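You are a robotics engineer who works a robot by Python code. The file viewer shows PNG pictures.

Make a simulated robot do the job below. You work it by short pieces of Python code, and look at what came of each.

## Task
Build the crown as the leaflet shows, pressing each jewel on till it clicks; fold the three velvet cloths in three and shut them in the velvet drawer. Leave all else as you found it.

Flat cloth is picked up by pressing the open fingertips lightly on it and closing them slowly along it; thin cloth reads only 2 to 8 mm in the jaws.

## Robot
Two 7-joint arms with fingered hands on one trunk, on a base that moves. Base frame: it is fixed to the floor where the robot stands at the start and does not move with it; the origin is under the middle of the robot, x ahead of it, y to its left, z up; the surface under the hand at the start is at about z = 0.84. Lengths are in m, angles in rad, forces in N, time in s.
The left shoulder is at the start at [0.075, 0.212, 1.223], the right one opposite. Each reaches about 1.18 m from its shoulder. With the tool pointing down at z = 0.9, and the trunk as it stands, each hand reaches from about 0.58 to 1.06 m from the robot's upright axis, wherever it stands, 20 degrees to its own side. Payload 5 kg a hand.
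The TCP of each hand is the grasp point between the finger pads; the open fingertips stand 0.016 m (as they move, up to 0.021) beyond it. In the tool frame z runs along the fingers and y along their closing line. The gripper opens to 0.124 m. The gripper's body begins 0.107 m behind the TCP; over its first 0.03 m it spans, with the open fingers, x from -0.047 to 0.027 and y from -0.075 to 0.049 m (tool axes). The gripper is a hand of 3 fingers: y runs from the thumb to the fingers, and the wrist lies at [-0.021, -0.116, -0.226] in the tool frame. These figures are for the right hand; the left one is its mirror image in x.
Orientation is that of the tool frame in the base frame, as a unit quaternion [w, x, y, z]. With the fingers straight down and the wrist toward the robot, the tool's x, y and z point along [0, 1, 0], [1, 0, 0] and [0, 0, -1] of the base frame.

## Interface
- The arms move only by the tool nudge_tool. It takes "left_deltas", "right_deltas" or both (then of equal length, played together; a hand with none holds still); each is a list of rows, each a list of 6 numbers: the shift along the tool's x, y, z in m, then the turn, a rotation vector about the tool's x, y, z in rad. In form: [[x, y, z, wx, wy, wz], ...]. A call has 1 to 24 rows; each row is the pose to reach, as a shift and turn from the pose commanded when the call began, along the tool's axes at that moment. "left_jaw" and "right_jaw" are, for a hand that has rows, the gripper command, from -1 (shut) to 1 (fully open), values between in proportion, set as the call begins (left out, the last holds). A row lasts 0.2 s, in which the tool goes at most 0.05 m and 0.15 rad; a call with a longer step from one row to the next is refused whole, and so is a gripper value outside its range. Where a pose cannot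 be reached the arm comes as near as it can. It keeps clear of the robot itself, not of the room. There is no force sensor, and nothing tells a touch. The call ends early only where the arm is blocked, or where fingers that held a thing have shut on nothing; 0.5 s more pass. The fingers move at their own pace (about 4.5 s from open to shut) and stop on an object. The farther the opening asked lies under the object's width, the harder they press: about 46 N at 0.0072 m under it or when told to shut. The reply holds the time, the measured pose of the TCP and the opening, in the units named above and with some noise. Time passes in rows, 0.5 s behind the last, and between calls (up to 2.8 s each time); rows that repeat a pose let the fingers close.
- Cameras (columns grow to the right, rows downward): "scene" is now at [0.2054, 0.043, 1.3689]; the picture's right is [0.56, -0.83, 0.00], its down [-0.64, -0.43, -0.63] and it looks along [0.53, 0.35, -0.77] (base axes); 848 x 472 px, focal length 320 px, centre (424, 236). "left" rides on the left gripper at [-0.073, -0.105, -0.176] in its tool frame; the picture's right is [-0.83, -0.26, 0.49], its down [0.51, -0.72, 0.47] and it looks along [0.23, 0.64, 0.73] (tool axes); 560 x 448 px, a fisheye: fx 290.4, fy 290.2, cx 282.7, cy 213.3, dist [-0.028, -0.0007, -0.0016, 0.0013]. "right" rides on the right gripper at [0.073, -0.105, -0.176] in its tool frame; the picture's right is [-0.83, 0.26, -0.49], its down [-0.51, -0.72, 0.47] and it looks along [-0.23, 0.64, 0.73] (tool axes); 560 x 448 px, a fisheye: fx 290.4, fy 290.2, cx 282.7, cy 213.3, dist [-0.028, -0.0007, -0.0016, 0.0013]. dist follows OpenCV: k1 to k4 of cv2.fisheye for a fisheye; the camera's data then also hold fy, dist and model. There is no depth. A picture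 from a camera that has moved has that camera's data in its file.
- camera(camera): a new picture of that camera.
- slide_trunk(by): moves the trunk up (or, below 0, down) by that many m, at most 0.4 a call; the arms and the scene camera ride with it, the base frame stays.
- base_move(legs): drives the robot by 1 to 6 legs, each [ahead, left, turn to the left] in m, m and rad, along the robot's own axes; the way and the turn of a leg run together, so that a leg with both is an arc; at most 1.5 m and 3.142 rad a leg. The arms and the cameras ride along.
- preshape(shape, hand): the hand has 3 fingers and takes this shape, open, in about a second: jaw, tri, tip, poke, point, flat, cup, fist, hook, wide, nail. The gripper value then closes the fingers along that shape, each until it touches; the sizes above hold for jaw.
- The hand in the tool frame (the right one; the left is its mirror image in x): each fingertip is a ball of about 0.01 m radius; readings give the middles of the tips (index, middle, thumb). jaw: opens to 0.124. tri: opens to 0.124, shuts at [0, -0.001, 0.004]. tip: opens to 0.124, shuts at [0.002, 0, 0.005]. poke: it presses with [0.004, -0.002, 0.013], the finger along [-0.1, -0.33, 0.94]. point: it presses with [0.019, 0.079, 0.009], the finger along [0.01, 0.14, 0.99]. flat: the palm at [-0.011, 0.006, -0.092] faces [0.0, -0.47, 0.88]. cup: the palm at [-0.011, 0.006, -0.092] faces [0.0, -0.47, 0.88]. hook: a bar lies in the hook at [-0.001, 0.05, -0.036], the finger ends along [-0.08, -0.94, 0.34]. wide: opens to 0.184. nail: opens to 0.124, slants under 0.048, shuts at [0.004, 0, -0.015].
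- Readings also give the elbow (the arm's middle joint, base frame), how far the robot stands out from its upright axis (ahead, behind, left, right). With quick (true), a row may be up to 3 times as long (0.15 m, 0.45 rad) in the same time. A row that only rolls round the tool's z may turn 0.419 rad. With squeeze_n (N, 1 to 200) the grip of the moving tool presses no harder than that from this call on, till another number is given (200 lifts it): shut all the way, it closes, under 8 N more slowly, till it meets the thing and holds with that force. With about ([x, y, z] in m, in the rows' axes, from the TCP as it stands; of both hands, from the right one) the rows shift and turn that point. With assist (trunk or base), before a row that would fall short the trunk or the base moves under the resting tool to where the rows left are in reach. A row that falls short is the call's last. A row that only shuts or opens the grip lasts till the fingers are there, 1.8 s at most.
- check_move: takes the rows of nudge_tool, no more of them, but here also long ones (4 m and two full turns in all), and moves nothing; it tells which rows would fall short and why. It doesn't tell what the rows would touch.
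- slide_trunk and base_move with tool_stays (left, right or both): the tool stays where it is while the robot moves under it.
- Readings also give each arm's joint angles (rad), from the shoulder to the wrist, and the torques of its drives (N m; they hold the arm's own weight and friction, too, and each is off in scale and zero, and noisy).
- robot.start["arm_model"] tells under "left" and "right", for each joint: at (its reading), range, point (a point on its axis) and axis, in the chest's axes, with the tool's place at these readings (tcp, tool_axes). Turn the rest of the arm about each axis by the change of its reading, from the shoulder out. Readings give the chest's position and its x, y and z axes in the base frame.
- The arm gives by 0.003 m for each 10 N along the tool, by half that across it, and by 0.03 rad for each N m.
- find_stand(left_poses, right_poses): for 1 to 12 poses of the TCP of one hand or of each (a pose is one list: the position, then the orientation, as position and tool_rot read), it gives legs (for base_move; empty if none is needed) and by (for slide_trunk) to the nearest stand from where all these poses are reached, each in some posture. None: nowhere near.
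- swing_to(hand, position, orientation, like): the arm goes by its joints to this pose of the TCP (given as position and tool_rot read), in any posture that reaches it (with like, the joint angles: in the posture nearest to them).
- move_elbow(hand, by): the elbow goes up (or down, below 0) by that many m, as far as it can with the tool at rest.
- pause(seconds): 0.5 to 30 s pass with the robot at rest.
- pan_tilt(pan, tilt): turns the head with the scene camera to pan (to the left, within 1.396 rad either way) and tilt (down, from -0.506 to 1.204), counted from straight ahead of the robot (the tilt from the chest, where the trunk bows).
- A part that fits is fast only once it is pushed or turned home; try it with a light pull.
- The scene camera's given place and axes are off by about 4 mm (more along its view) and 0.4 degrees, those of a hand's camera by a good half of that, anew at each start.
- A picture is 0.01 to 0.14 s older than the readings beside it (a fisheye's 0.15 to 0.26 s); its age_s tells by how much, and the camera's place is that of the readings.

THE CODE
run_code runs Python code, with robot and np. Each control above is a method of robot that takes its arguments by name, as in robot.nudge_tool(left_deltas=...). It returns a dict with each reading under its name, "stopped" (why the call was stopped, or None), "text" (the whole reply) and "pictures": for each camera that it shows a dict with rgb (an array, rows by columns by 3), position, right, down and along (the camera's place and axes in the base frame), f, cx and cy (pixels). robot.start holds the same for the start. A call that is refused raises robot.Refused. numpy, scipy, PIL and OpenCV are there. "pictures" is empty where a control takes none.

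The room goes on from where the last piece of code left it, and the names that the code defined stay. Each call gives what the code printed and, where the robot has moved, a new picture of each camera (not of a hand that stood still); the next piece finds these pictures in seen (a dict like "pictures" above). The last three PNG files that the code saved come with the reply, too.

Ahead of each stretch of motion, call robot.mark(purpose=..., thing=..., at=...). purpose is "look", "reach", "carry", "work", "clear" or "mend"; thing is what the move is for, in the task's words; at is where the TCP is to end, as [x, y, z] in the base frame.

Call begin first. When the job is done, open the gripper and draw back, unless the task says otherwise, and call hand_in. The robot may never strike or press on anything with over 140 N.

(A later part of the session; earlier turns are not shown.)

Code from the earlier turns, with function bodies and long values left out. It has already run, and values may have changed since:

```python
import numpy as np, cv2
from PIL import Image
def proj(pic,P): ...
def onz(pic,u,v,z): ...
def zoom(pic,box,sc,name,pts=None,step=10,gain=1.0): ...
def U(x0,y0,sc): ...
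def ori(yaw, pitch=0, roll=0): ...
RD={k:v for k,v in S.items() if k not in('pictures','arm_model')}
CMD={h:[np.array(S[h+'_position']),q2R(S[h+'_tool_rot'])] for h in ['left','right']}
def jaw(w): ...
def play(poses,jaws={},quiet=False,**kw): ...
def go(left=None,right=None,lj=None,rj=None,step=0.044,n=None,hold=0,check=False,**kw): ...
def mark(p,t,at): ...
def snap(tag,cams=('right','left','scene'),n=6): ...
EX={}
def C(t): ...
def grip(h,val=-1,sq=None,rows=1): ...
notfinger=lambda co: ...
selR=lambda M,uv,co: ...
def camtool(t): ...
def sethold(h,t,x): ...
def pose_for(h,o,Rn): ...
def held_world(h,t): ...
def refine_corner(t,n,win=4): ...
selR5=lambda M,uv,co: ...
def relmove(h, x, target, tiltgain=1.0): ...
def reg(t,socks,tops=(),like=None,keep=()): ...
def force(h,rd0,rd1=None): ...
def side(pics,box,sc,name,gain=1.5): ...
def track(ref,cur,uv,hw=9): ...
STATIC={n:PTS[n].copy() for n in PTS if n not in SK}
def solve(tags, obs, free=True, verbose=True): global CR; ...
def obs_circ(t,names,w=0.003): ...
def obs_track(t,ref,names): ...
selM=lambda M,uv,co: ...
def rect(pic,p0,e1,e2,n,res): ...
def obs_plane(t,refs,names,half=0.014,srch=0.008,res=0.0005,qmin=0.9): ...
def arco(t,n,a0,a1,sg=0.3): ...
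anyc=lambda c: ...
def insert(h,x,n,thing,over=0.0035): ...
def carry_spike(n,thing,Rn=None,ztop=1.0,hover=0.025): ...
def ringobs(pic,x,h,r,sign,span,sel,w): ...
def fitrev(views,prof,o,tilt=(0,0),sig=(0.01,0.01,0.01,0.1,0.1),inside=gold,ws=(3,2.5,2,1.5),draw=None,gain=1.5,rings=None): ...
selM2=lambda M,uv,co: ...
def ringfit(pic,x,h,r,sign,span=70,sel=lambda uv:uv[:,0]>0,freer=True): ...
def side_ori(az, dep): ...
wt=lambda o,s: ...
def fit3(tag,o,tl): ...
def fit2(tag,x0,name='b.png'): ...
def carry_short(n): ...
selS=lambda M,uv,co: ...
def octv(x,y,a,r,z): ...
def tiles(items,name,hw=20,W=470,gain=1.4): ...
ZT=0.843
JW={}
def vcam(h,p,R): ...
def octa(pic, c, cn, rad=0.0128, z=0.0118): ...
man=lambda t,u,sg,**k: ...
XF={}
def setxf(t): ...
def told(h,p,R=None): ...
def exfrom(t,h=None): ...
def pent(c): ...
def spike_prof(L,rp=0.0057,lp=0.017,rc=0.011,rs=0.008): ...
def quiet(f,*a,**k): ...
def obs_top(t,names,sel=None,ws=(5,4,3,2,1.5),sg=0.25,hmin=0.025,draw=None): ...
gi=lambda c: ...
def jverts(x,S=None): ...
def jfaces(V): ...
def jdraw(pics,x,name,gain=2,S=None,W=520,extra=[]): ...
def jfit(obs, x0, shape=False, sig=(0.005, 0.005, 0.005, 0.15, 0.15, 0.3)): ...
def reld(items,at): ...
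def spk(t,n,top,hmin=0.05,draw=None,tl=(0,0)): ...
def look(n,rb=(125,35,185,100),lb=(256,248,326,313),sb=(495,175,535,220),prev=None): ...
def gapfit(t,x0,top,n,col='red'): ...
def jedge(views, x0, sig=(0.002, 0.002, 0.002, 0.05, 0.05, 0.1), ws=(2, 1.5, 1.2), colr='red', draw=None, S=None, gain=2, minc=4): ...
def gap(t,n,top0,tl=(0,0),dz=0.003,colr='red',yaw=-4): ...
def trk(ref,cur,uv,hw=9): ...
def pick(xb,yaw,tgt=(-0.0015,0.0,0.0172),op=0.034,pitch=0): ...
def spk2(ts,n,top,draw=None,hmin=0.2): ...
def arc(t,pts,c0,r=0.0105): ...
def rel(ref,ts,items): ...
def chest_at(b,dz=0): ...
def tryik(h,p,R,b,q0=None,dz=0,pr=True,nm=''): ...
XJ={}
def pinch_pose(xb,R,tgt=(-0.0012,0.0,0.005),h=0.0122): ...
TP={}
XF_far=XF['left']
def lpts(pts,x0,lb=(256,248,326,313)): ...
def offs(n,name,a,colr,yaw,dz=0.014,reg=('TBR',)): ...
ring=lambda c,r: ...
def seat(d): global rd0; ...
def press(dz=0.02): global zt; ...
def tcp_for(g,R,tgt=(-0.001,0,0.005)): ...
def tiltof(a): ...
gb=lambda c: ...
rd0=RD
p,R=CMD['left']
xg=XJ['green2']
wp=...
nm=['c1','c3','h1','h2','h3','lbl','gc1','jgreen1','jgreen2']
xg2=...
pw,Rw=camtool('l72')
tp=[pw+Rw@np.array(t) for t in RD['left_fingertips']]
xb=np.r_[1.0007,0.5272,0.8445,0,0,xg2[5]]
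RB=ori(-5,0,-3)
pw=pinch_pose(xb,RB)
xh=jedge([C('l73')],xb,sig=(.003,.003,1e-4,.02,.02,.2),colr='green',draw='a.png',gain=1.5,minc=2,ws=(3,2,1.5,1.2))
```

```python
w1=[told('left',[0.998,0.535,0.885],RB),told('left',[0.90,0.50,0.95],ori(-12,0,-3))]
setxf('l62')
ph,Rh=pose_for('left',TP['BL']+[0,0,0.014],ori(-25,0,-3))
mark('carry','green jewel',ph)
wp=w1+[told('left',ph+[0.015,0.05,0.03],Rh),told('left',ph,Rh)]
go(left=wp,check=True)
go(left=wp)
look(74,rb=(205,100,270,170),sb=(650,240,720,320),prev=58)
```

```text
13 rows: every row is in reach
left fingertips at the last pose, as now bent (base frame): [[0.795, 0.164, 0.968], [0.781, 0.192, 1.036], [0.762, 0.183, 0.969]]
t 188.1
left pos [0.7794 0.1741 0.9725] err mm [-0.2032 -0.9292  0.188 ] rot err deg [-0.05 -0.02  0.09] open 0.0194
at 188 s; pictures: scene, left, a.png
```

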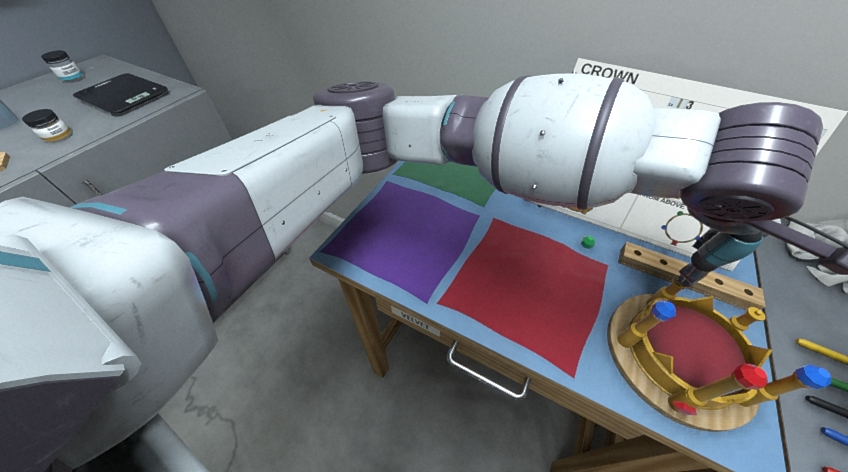

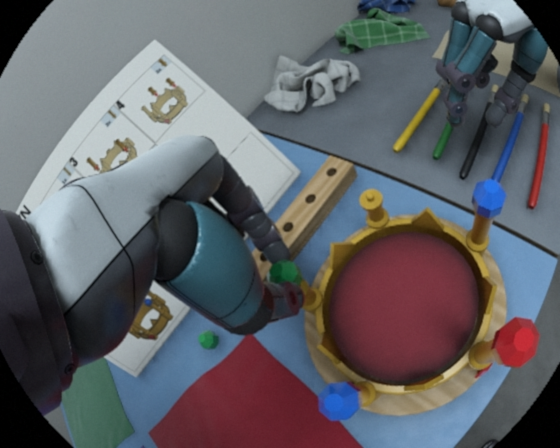

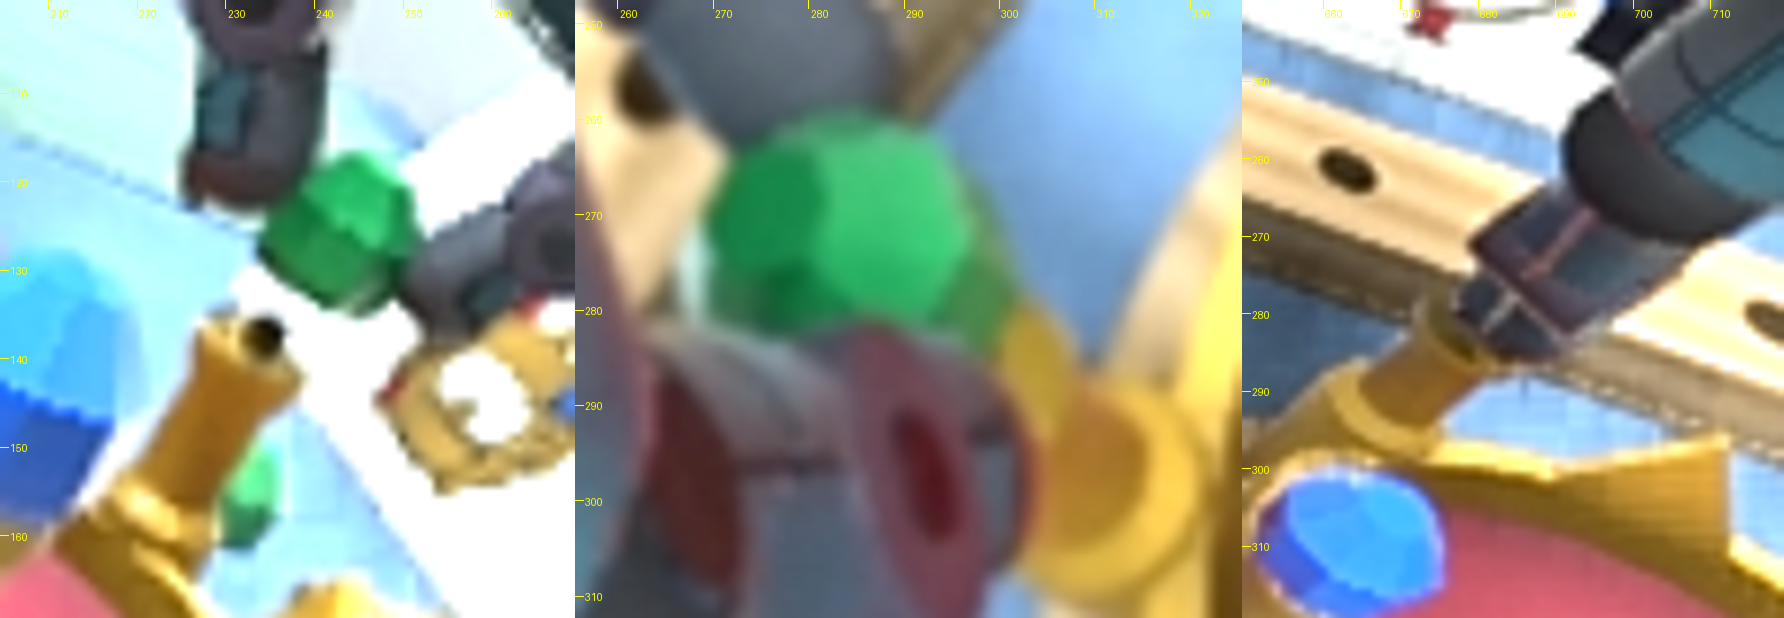

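```python
ob=obs_circ('l74',['h3','h4','h5'],w=0.005)
print(ob,{n:proj(C('l74'),STATIC[n]).round(1) for n in ['h2','h3','h4','h5','c1','jgreen1']},proj(C('l74'),TP['BR']),proj(C('l74'),TP['BL']))
zoom(l74,(190,150,400,360),5,'b.png',gain=1.4,step=20,pts=[proj(C('l74'),STATIC[n]) for n in ['h2','h3','h4','h5','c1','jgreen1']]+[proj(C('l74'),TP[n]) for n in ('BR','BL')])
zoom(l74,(280,260,330,315),18,'a.png',gain=1.6,step=5)
```

```text
[('l74', 'h3', array([287.5904, 226.6054]), 0.35), ('l74', 'h4', array([310.1146, 198.3449]), 0.35), ('l74', 'h5', array([331.0382, 171.6128]), 0.35)] {'h2': array([261.8, 254.5]), 'h3': array([285.1, 225.6]), 'h4': array([307.1, 197.1]), 'h5': array([328. , 170.9]), 'c1': array([245.7, 330.1]), 'jgreen1': array([199.7, 336.6])} [366.1184 195.8792] [292.7033 285.9382]
at 188 s; pictures: b.png, a.png
```

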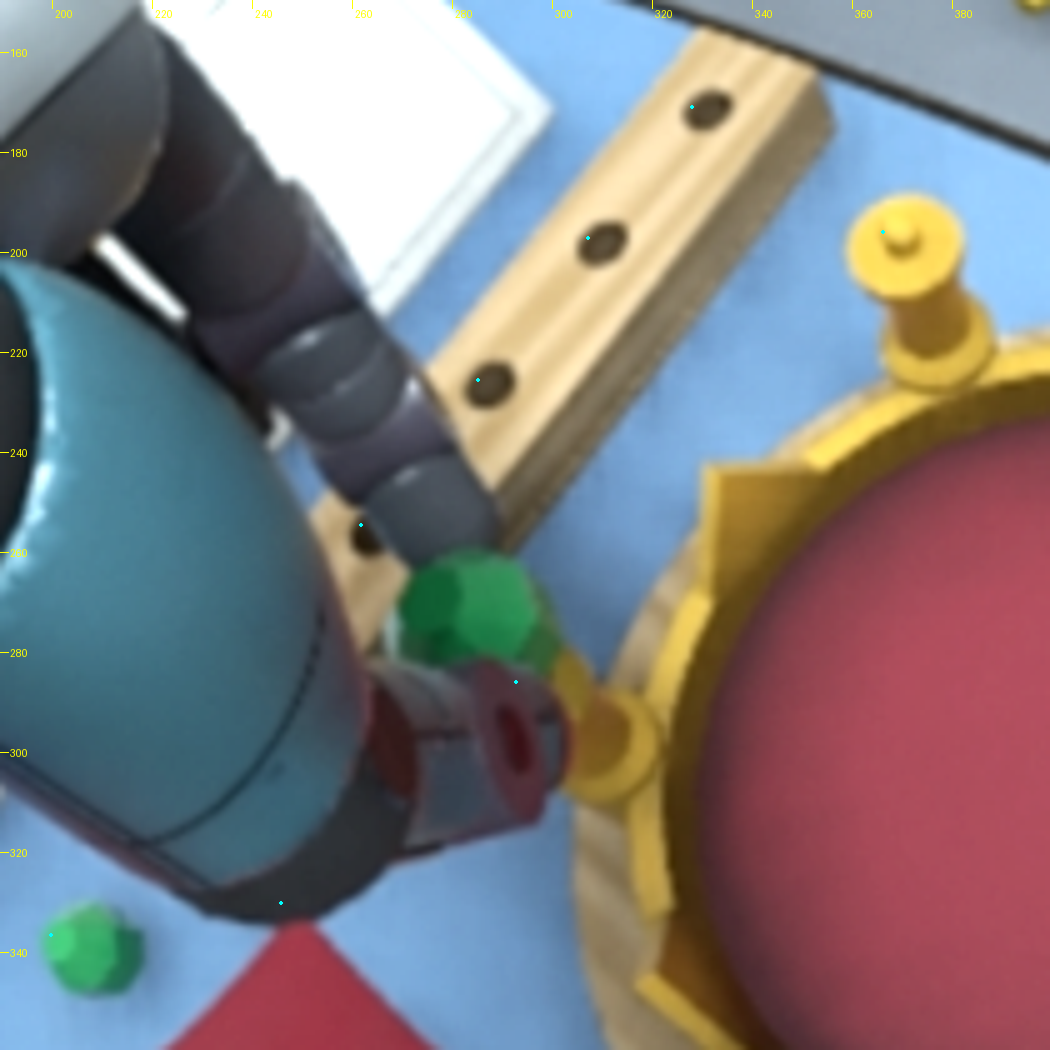

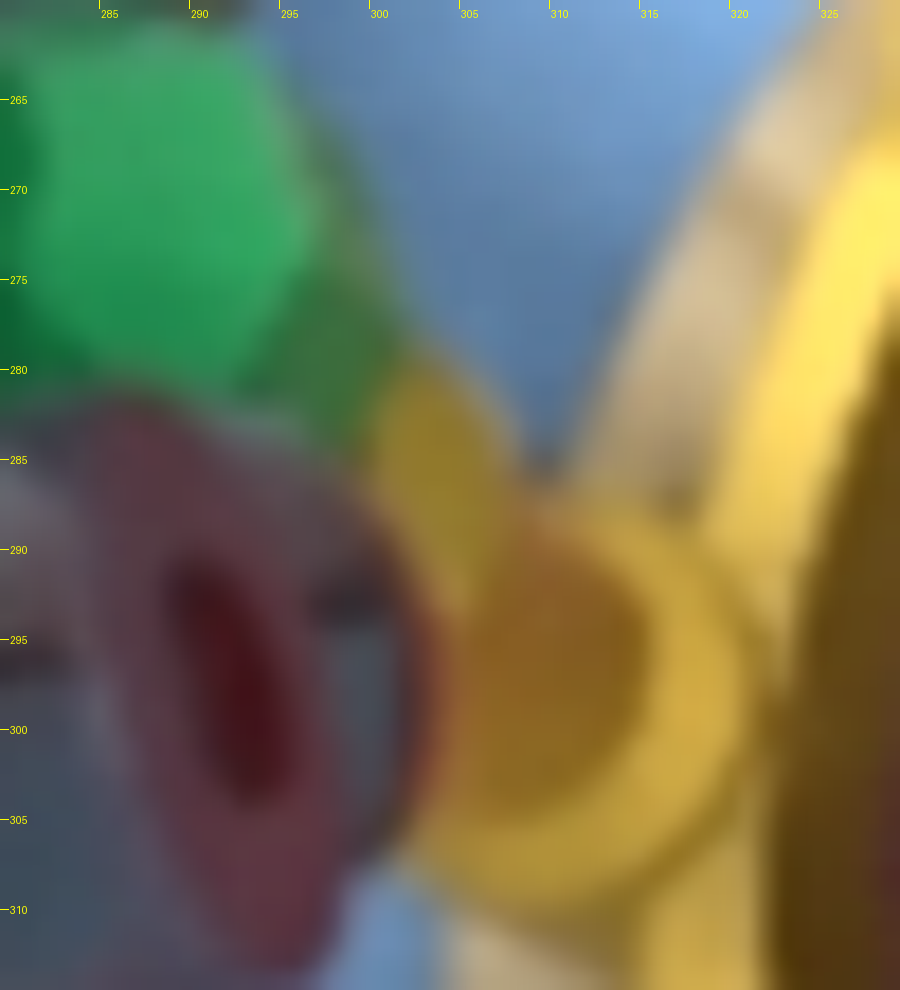

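```python
u=U(190,150,5); ob+=man('l74',u,0.4,TBR=(905,245),jgreen1=(62,942)); solve(['l74'],ob,free=False)
u=U(280,260,18); a=[u(*p) for p in ((425,345),(470,385),(503,440),(510,500),(495,565),(465,620))]
c=arc('l74',a,TP['BL']); print(c,TP['BL'])
c2=arc('l74',[u(*p) for p in ((600,555),(645,610),(657,680),(635,750),(580,808),(500,830))],np.r_[TP['BL'][:2],0.8975+0.009],r=0.008); print(c2)
def offs2(n,name,tl_,colr,yaw):
    lt,rt=f'l{n}',f'r{n}'; top=TP[name]; o,ti=held_world('left',lt)
    xl=jedge([C(lt)],np.r_[o,ti,np.radians(yaw)],sig=(.002,.002,1e-4,.015,.015,.2),colr=colr,draw='j1.png',minc=2,gain=1.5)
    tr=spk(rt,name,top,draw='j3.png')
    xr=jedge([C(rt)],np.r_[tr+xl[:3]-tl_,xl[3:]],sig=(.003,1e-4,.003,.02,.03,.1),colr=colr,draw='j2.png',ws=(3,2,1.5,1.2))
    Image.fromarray(np.hstack([np.array(Image.open(f).resize((520,520))) for f in ('j1.png','j2.png','j3.png')])).save('a.png')
    import os; [os.remove(f) for f in ('j1.png','j2.png','j3.png')]
    print('left cam alone',(xl[:3]-tl_)*1000)
    return reld([(rt,xr[:3],tr),(lt,xl[:3],tl_)],top)
d=offs2(74,'BL',c,'green',-3)
```

```text
crown moved [-0.  0.  0.] ex {'l74': [7.2, 7.3, -2.3, 2.5, 20.4, 25.6]}
res []
arc res mm [-0.22 -0.07  0.23  0.21 -0.02 -0.26]
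[0.7806 0.1859 0.9348] [0.78   0.1861 0.9348]
arc res mm [-0.04 -0.07  0.    0.06  0.07 -0.16]
[0.7809 0.1864 0.9065]
jewel [0.7829 0.1836 0.9501] tilt,yaw [ 0.8  0.6 -9.2] n [55] med 0.24
fit o [0.7799 0.1886 0.8975] tilt deg [0.2  0.29] sd mm/deg [1.25 2.34 0.84 0.59 0.56] n [46] med 0.28
jewel [0.782  0.1862 0.9504] tilt,yaw [ 0.5  1.1 -4.2] n [50] med 0.21
left cam alone [ 2.2644 -2.2564 15.3424]
jewel - top mm [ 2.27 -2.37 16.1 ] res px [0.28 0.02 0.08 0.14]
at 188 s; pictures: a.png
```

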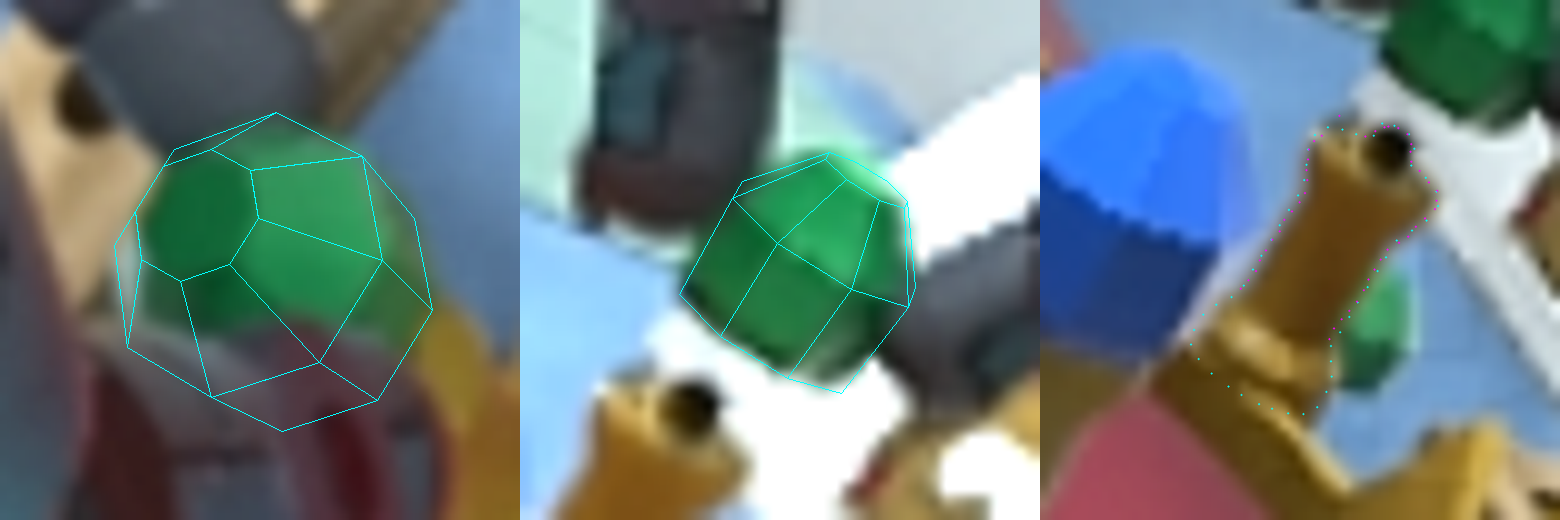

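```python
d=np.array([0.0024,-0.0021,0.015])
def seat(d):
    global rd0
    p,R=CMD['left']; rd0=RD
    go(left=[p-[d[0],d[1],0.004],p-[d[0],d[1],d[2]-0.007],p-[d[0],d[1],d[2]+0.002]],step=0.005)
    force('left',rd0)
seat(d)
look(75,rb=(210,112,260,165),sb=(650,240,720,320))
```

```text
t 189.5
left pos [0.7783 0.1763 0.9596] err mm [ 1.0968 -0.8292  4.288 ] rot err deg [-0.28 -0.3  -0.  ] open 0.0198
push force on the world ~ [ 0.  -0.8 -8.6] dtau [-4.2  -0.19 -4.8  -1.37  0.88 -0.61 -0.07]
at 189 s; pictures: scene, left, a.png
```

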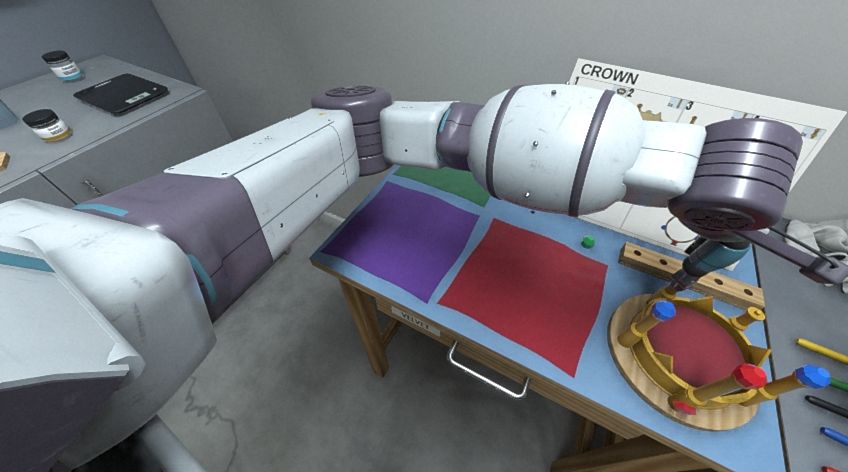

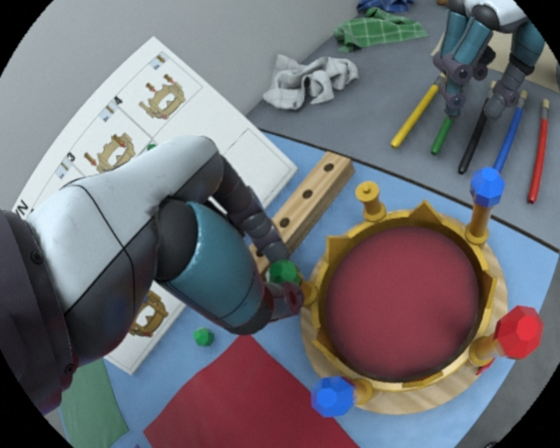

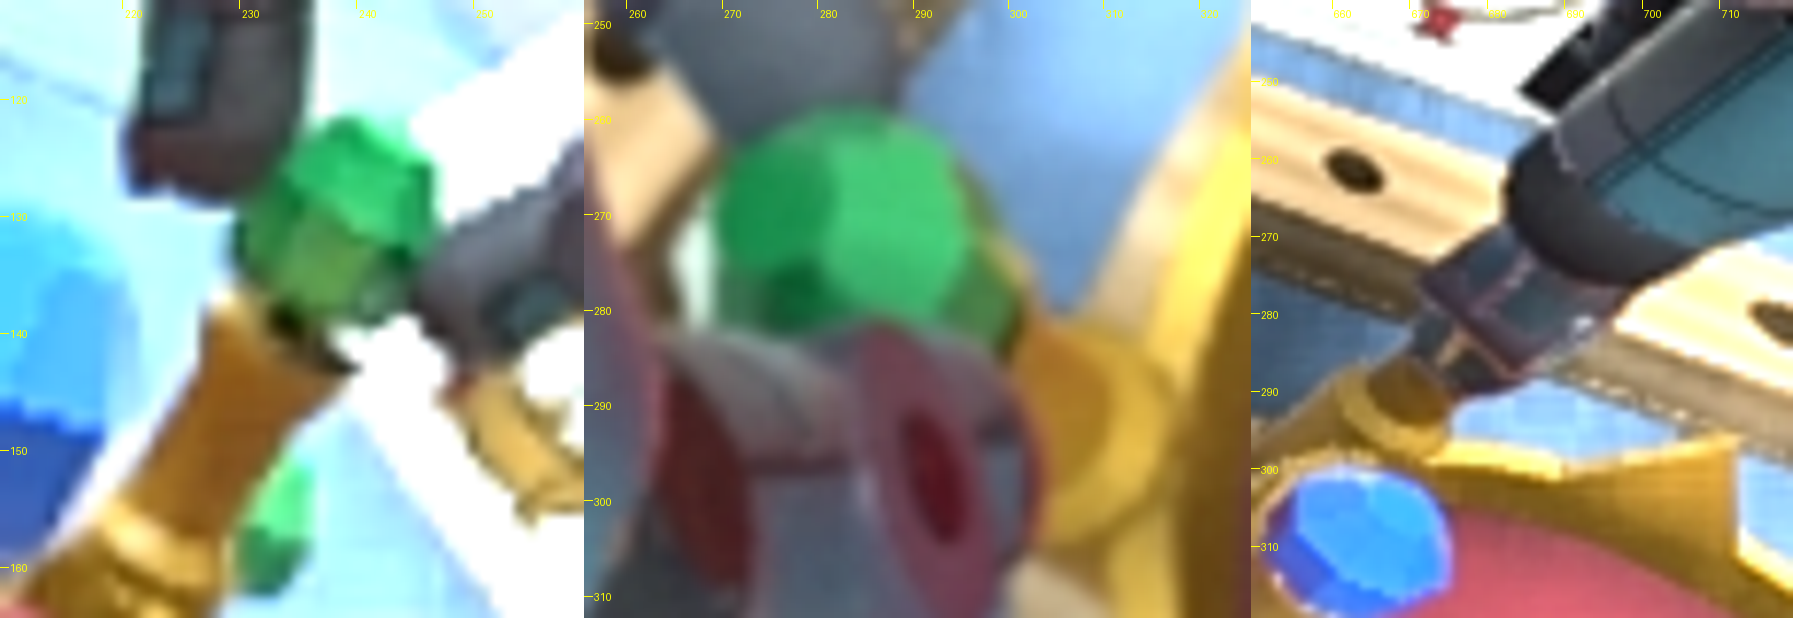

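```python
side([r74,r75],(205,112,260,172),14,'b.png',gain=1.3)
rel('r74',['r75'],(('jewel',(242,126),7),('neck',(229,146),7),('collar',(223,158),6),('point',(241,170),6)))
rel('l74',['l75'],(('jewel',(283,271),10),('collar',(313,298),8),('rim',(325,310),8)))
zoom(l75,(270,250,330,315),15,'a.png',gain=1.6,step=5)
```

```text
jewel [('r75', [-4.84, 4.67], 0.9700000286102295)]
neck [('r75', [0.43, 1.16], 0.9800000190734863)]
collar [('r75', [0.52, 0.87], 0.9800000190734863)]
point [('r75', [0.34, 0.84], 0.9900000095367432)]
jewel [('l75', [-0.02, -0.06], 0.9900000095367432)]
collar [('l75', [-4.05, -6.63], 0.9700000286102295)]
rim [('l75', [-4.14, 0.63], 0.9900000095367432)]
at 189 s; pictures: b.png, a.png
```

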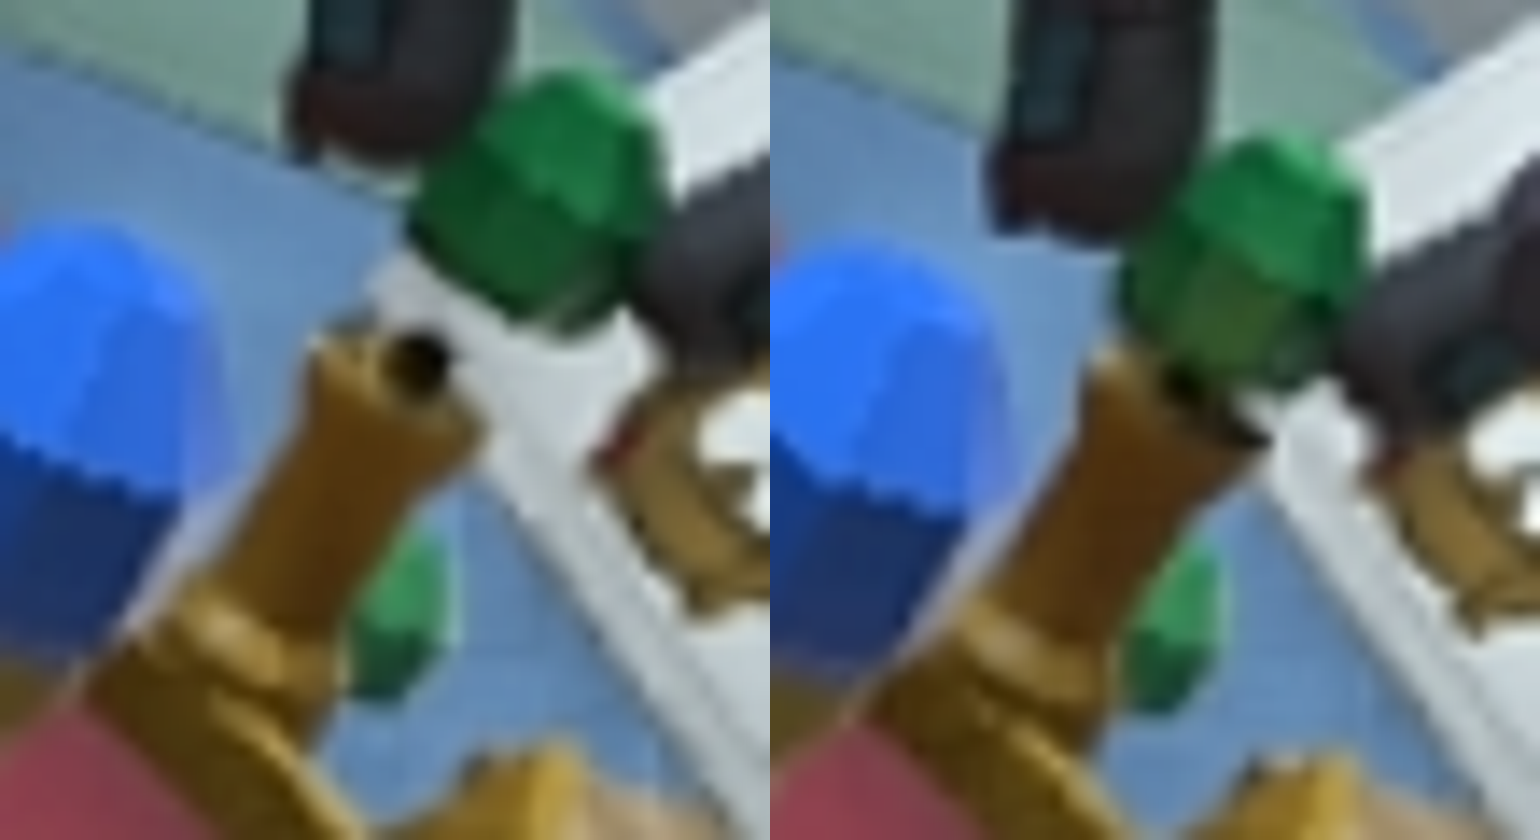

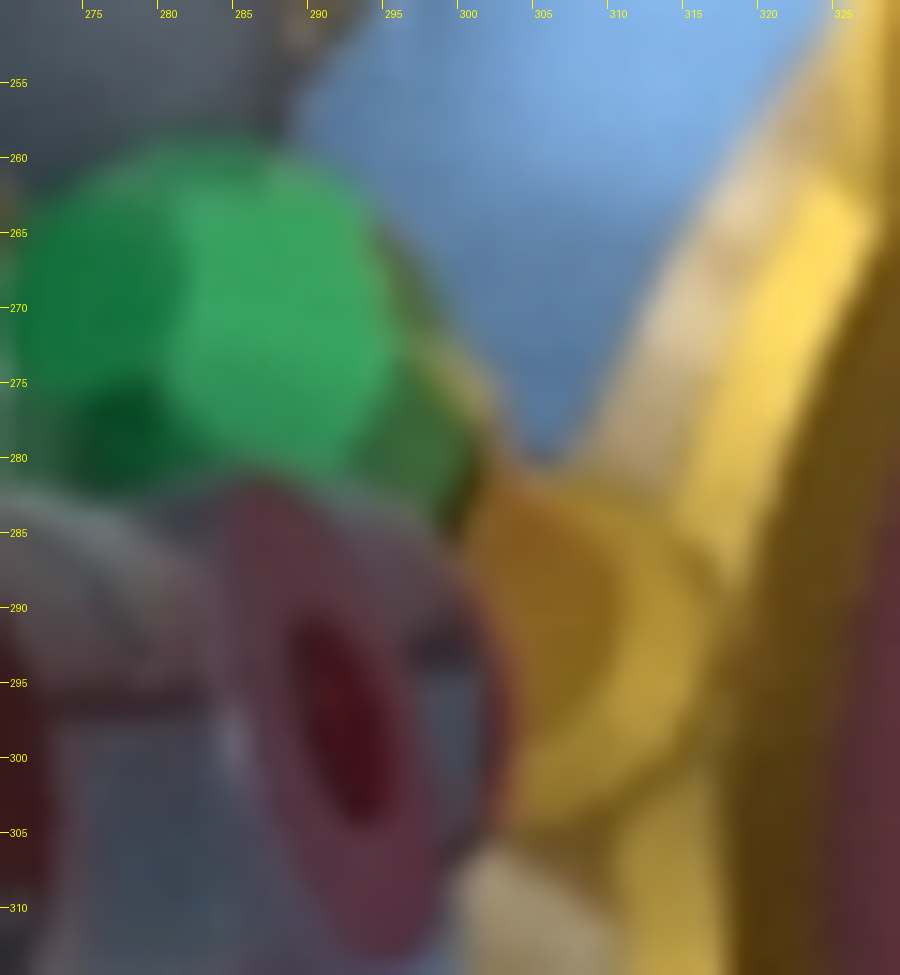

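```python
setxf('l74'); exfrom('l75')
ob=obs_circ('l75',['h3','h4','h5'],w=0.005)+obs_top('l75',['BR'])+obs_track('l75','l74',['jgreen1']); solve(['l75'],ob,free=False)
print(camtool('l74')[0],camtool('l75')[0],camtool('l75')[0]-camtool('l74')[0])
u=U(270,250,15)
c2b=arc('l75',[u(*p) for p in ((560,505),(603,550),(617,620),(600,690),(550,740))],np.r_[TP['BL'][:2],0.8975+0.009],r=0.008); print(c2b)
c=np.r_[c2b[:2]+[-0.0003,-0.0005],TP['BL'][2]]
d=offs2(75,'BL',c,'green',-3)
p=C('r75'); print([(proj(p,TP['BL']+e*0.001)-proj(p,TP['BL'])).round(2).tolist() for e in np.eye(3)])
```

```text
skip l75 jgreen1 0
crown moved [0. 0. 0.] ex {'l75': [3.9, 6.3, -0.3, -0.2, 13.8, 28.3]}
res []
[0.7826 0.1849 0.9677] [0.7794 0.1861 0.9576] [-0.0033  0.0011 -0.0101]
arc res mm [ 0.33 -0.08 -0.29  0.13  0.21]
[0.7812 0.1858 0.9065]
jewel [0.7804 0.1847 0.94  ] tilt,yaw [  0.8  -0.7 -13.4] n [49] med 0.25
fit o [0.7803 0.1865 0.8968] tilt deg [0.19 0.28] sd mm/deg [0.94 1.7  0.69 0.59 0.57] n [44] med 0.29
jewel [0.7786 0.1859 0.9414] tilt,yaw [ 0.5 -0.9 -1.4] n [49] med 0.22
left cam alone [-0.5    -0.5162  5.2276]
jewel - top mm [-1.95 -0.73  7.66] res px [-0.01 -0.   -0.   -0.01]
[[0.57, 0.22], [-0.18, -0.32], [0.35, -0.56]]
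at 189 s; pictures: a.png
```

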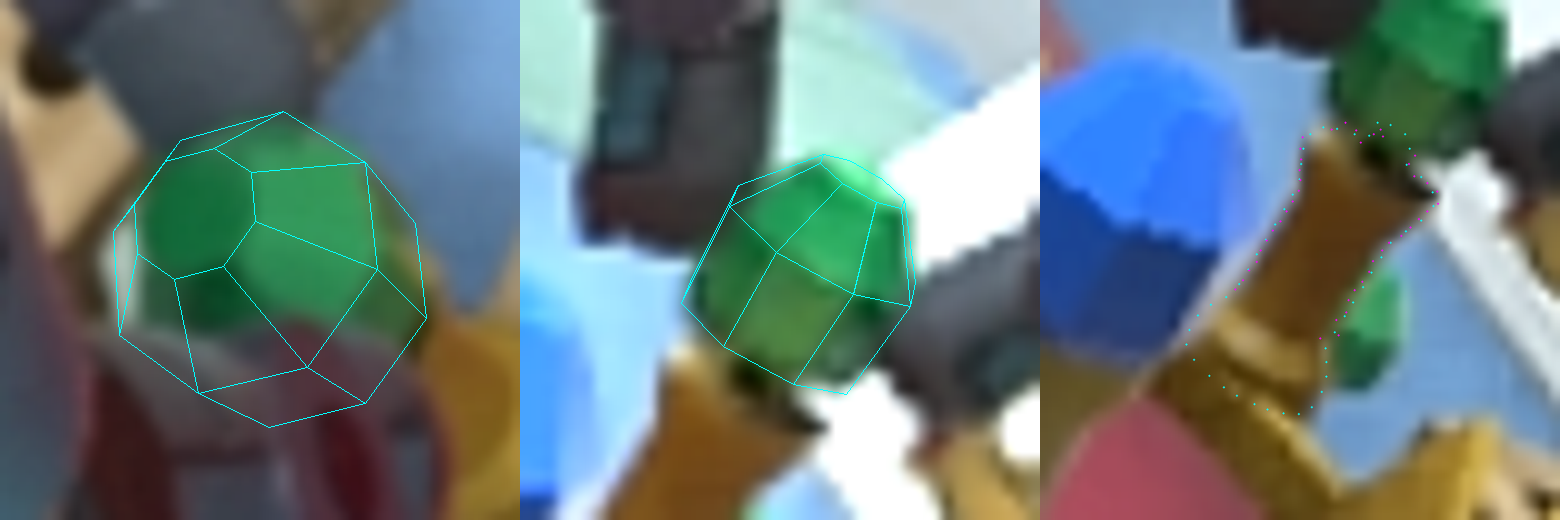

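```python
mark('mend','green jewel',TP['BL']+[0,0,0.018])
p,R=CMD['left']; sh=np.array([0.0014,0.0008,0])
play({'left':[(p+[0,0,0.0055],R),(p+sh+[0,0,0.0055],R),(p+sh+[0,0,0.002],R),(p+sh+[0,0,-0.001],R),(p+sh+[0,0,-0.003],R)]})
force('left',rd0)
look(76,rb=(210,112,260,165),sb=(650,240,720,320))
rel('r75',['r76'],(('jewel',(237,131),7),('neck',(229,147),7),('collar',(223,159),6)))
```

```text
t 190.7
left pos [0.7786 0.1765 0.9591] err mm [-0.0032 -1.4292  6.788 ] rot err deg [-0.37 -0.36  0.1 ] open 0.0205
push force on the world ~ [ -0.1  -1.7 -14.8] dtau [-7.52 -0.5  -8.02 -2.41  1.62 -0.87 -0.35]
jewel [('r76', [-1.34, 2.36], 0.9800000190734863)]
neck [('r76', [-0.31, -0.61], 0.9900000095367432)]
collar [('r76', [-0.26, -0.19], 0.9900000095367432)]
at 191 s; pictures: scene, a.png
```

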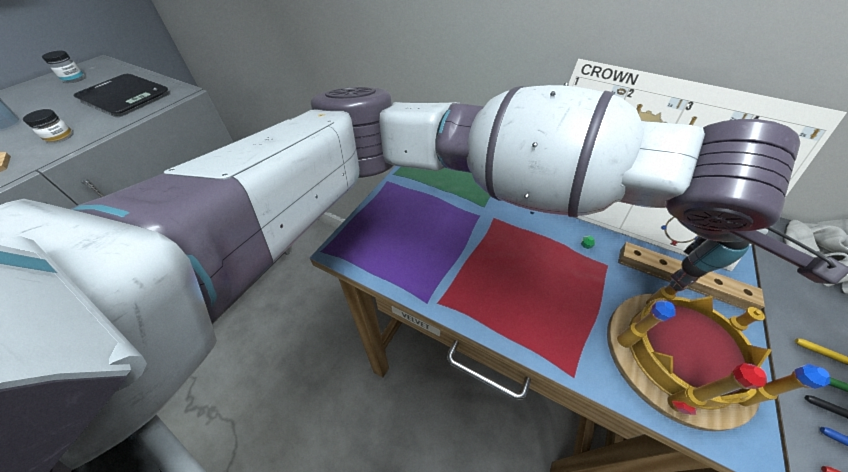

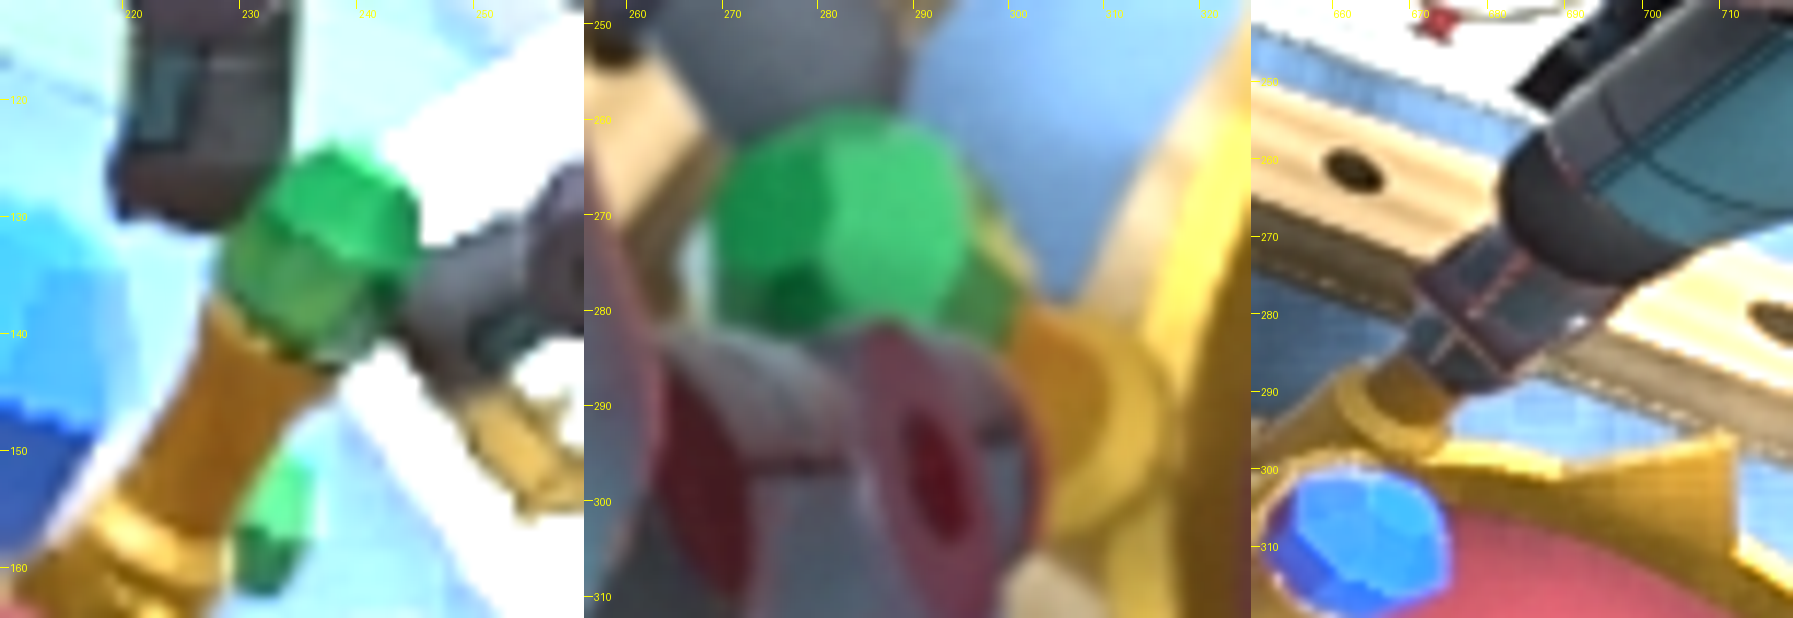

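```python
mark('clear','green jewel',TP['BL']+[0,0,0.06])
p,R=CMD['left']
play({'left':[(p+[-0.0005,-0.0005,0.0055],R)]},{'left':jaw(0.041)})
```

```text
t 191.3
left pos [0.7785 0.1768 0.9592] err mm [ 0.3968 -0.6292  1.388 ] rot err deg [-0.15 -0.08 -0.01] open 0.0247
at 191 s; pictures: scene, left
```

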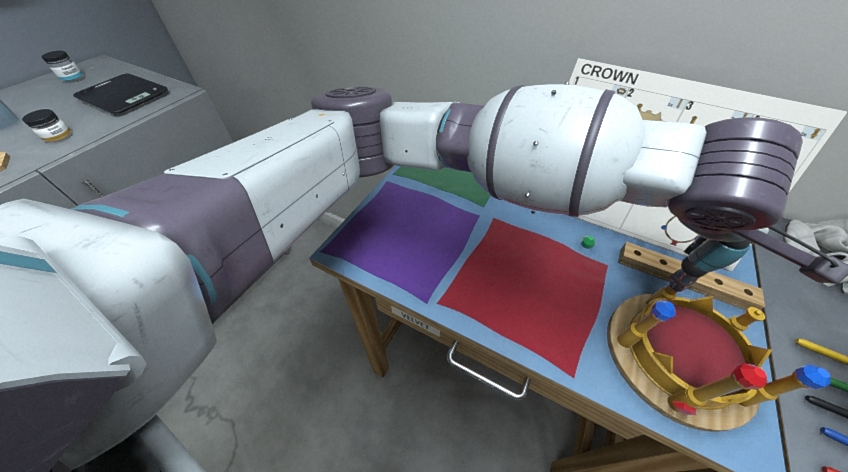

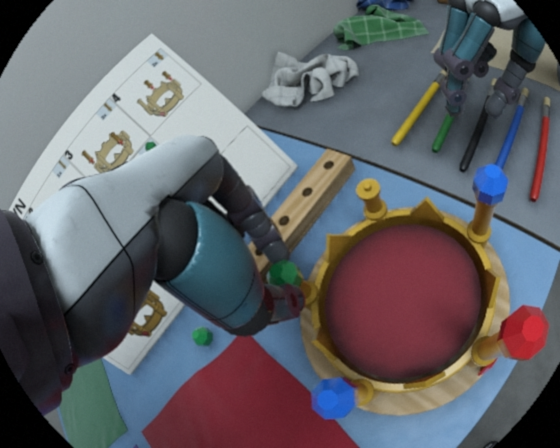

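```python
look(77,rb=(210,112,260,165),sb=(650,240,720,320))
```

```text
at 192 s; pictures: a.png
```

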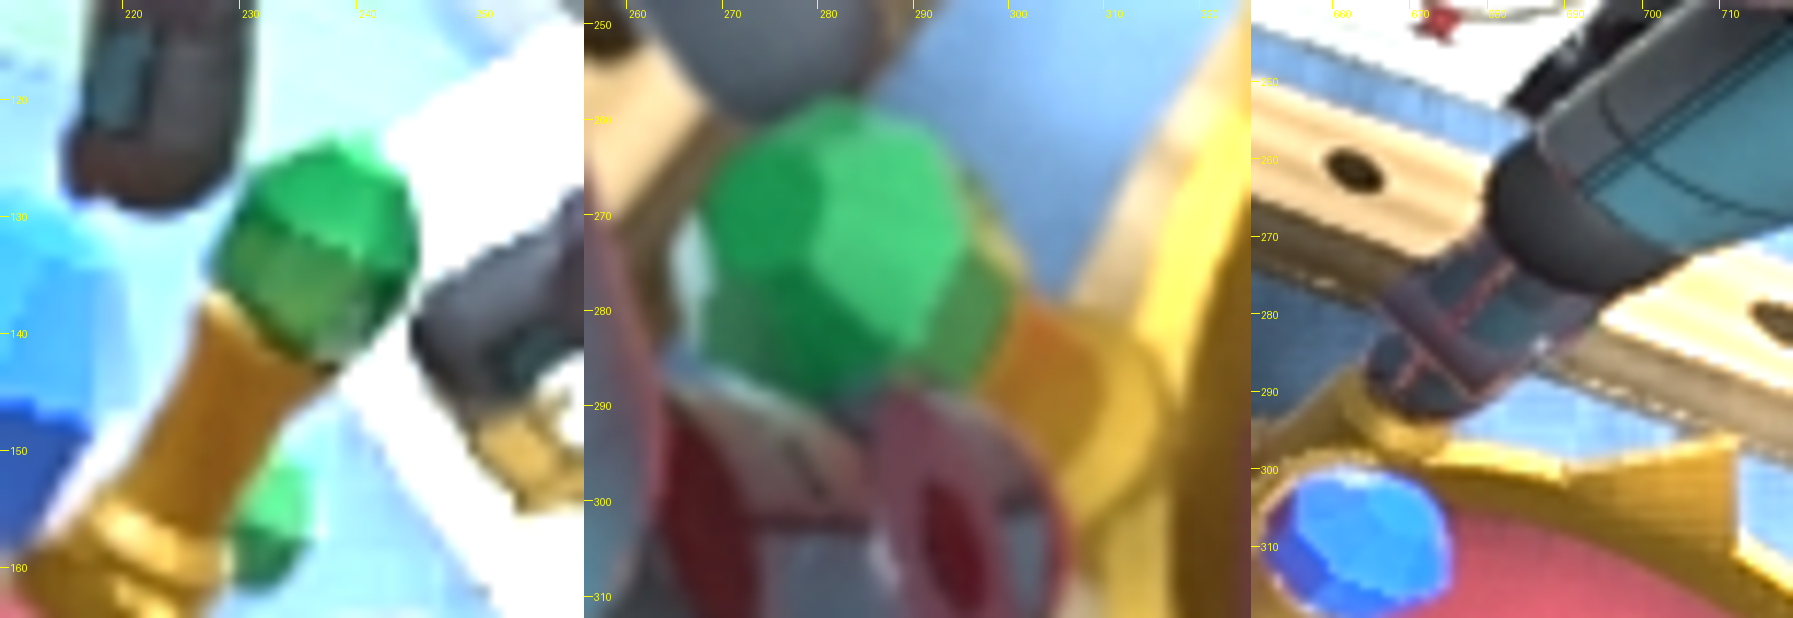

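```python
p,R=CMD['left']; setxf('l66'); xg=np.r_[JW['green1'],0,0,np.radians(32)]; RB=ori(-35.5)
pw=pinch_pose(xg,RB); mark('reach','green jewel',pw)
wp=[p+[0.002,0.003,0.035],told('left',[0.835,0.28,0.975],ori(-31,0,-1)),told('left',pw+[-0.002,-0.003,0.028],RB)]
go(left=wp)
```

```text
t 193.7
left pos [0.8676 0.3076 0.8946] err mm [0.2479 0.2239 0.4118] rot err deg [-0.17 -0.31  0.  ] open 0.0422
at 194 s; pictures: scene, left
```

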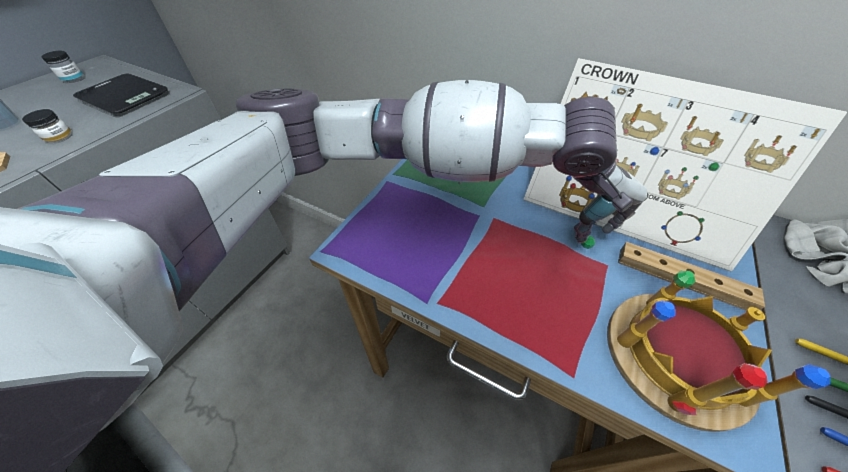

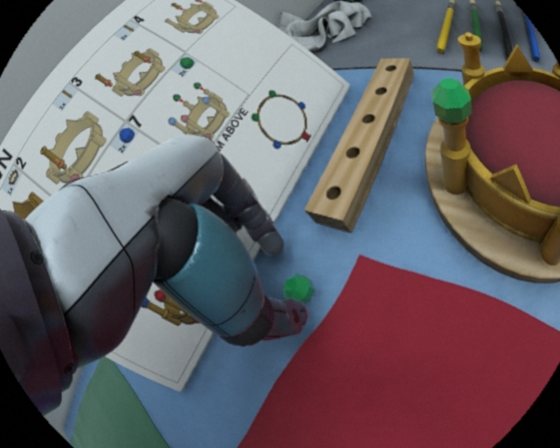

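```python
snap(78,cams=('left',)); exfrom('l78')
ob=obs_circ('l78',['h1','h2','h3'],w=0.005); solve(['l78'],ob,free=False)
zoom(l78,(230,220,370,350),6,'b.png',gain=1.3,pts=[proj(C('l78'),JW['green1']+[0,0,0.0219])])
c=np.r_[JW['green1']]
xg2=jedge([C('l78')],xg,sig=(.003,.003,1e-4,1e-4,1e-4,.1),colr='green',draw='a.png',gain=1.5,minc=2,ws=(4,3,2,1.5,1.2))
pw,Rw=camtool('l78'); print(pw,Rw.T@(xg2[:3]-pw))
```

```text
crown moved [0. 0. 0.] ex {'l78': [-0.1, 10.2, -2.5, 5.3, 6.7, 25.4]}
res []
jewel [0.8685 0.3239 0.843 ] tilt,yaw [ 0.  -0.  30.9] n [78] med 0.18
[0.8664 0.322  0.8912] [0.0027 0.0003 0.0482]
at 194 s; pictures: b.png, a.png
```

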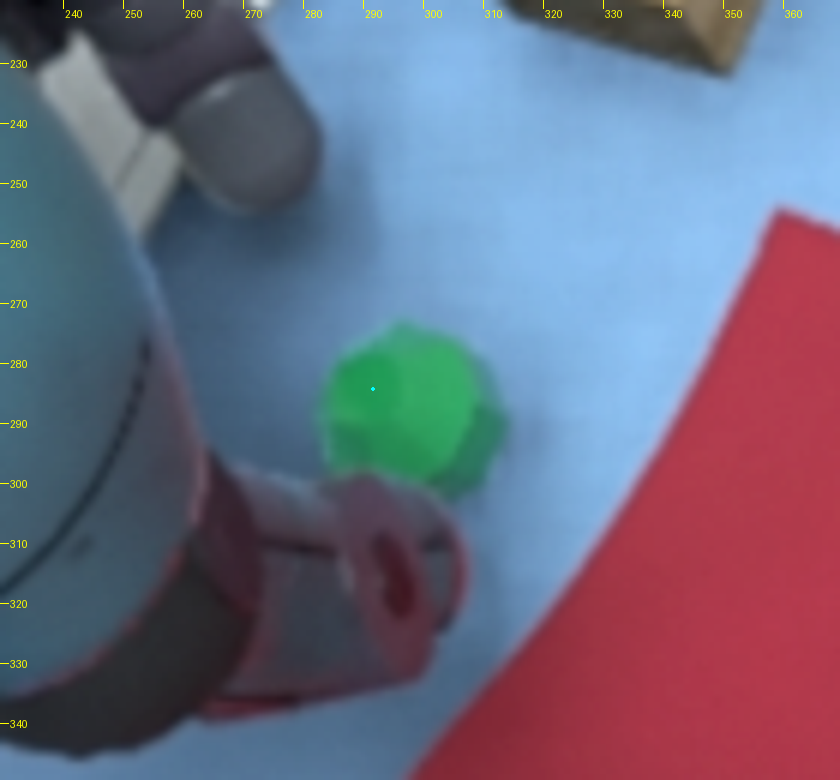

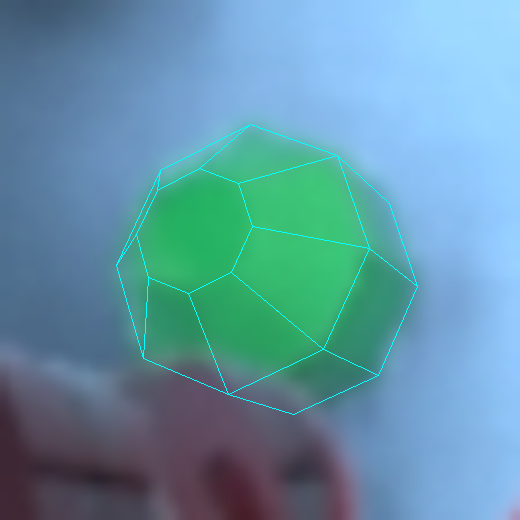

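```python
setxf('l78'); xb=xg2.copy(); RB=ori(-36.5)
pw=pinch_pose(xb,RB,h=0.0127)
go(left=[told('left',pw+[0,0,0.016],RB),told('left',pw,RB)],lj=jaw(0.034),step=0.012)
grip('left',-1,20)
snap(79,cams=('left',)); exfrom('l79')
xh=jedge([C('l79')],xb,sig=(.003,.003,1e-4,.02,.02,.2),colr='green',draw='a.png',gain=1.5,minc=2,ws=(3,2,1.5,1.2))
sethold('left','l79',xh[:5])
```

```text
t 195.0
left pos [0.8709 0.3095 0.8661] err mm [ 0.2035 -0.7422  2.0126] rot err deg [-0.26 -0.28  0.16] open 0.0346
t 196.5
left pos [0.8713 0.3092 0.8666] err mm [ 0.6035 -1.0422  2.5126] rot err deg [-0.42 -0.49  0.16] open 0.0175
[[-0.0022, 0.0177, 0.0049], [0.0127, -0.0044, -0.0631], [0.0003, -0.0202, 0.0033]]
jewel [0.8711 0.3243 0.843 ] tilt,yaw [ 1.6 -3.  22. ] n [55] med 0.29
held (array([0.0011, 0.0004, 0.0202]), array([-0.0544, -0.0136, -0.9984]))
at 196 s; pictures: scene, left, a.png
```

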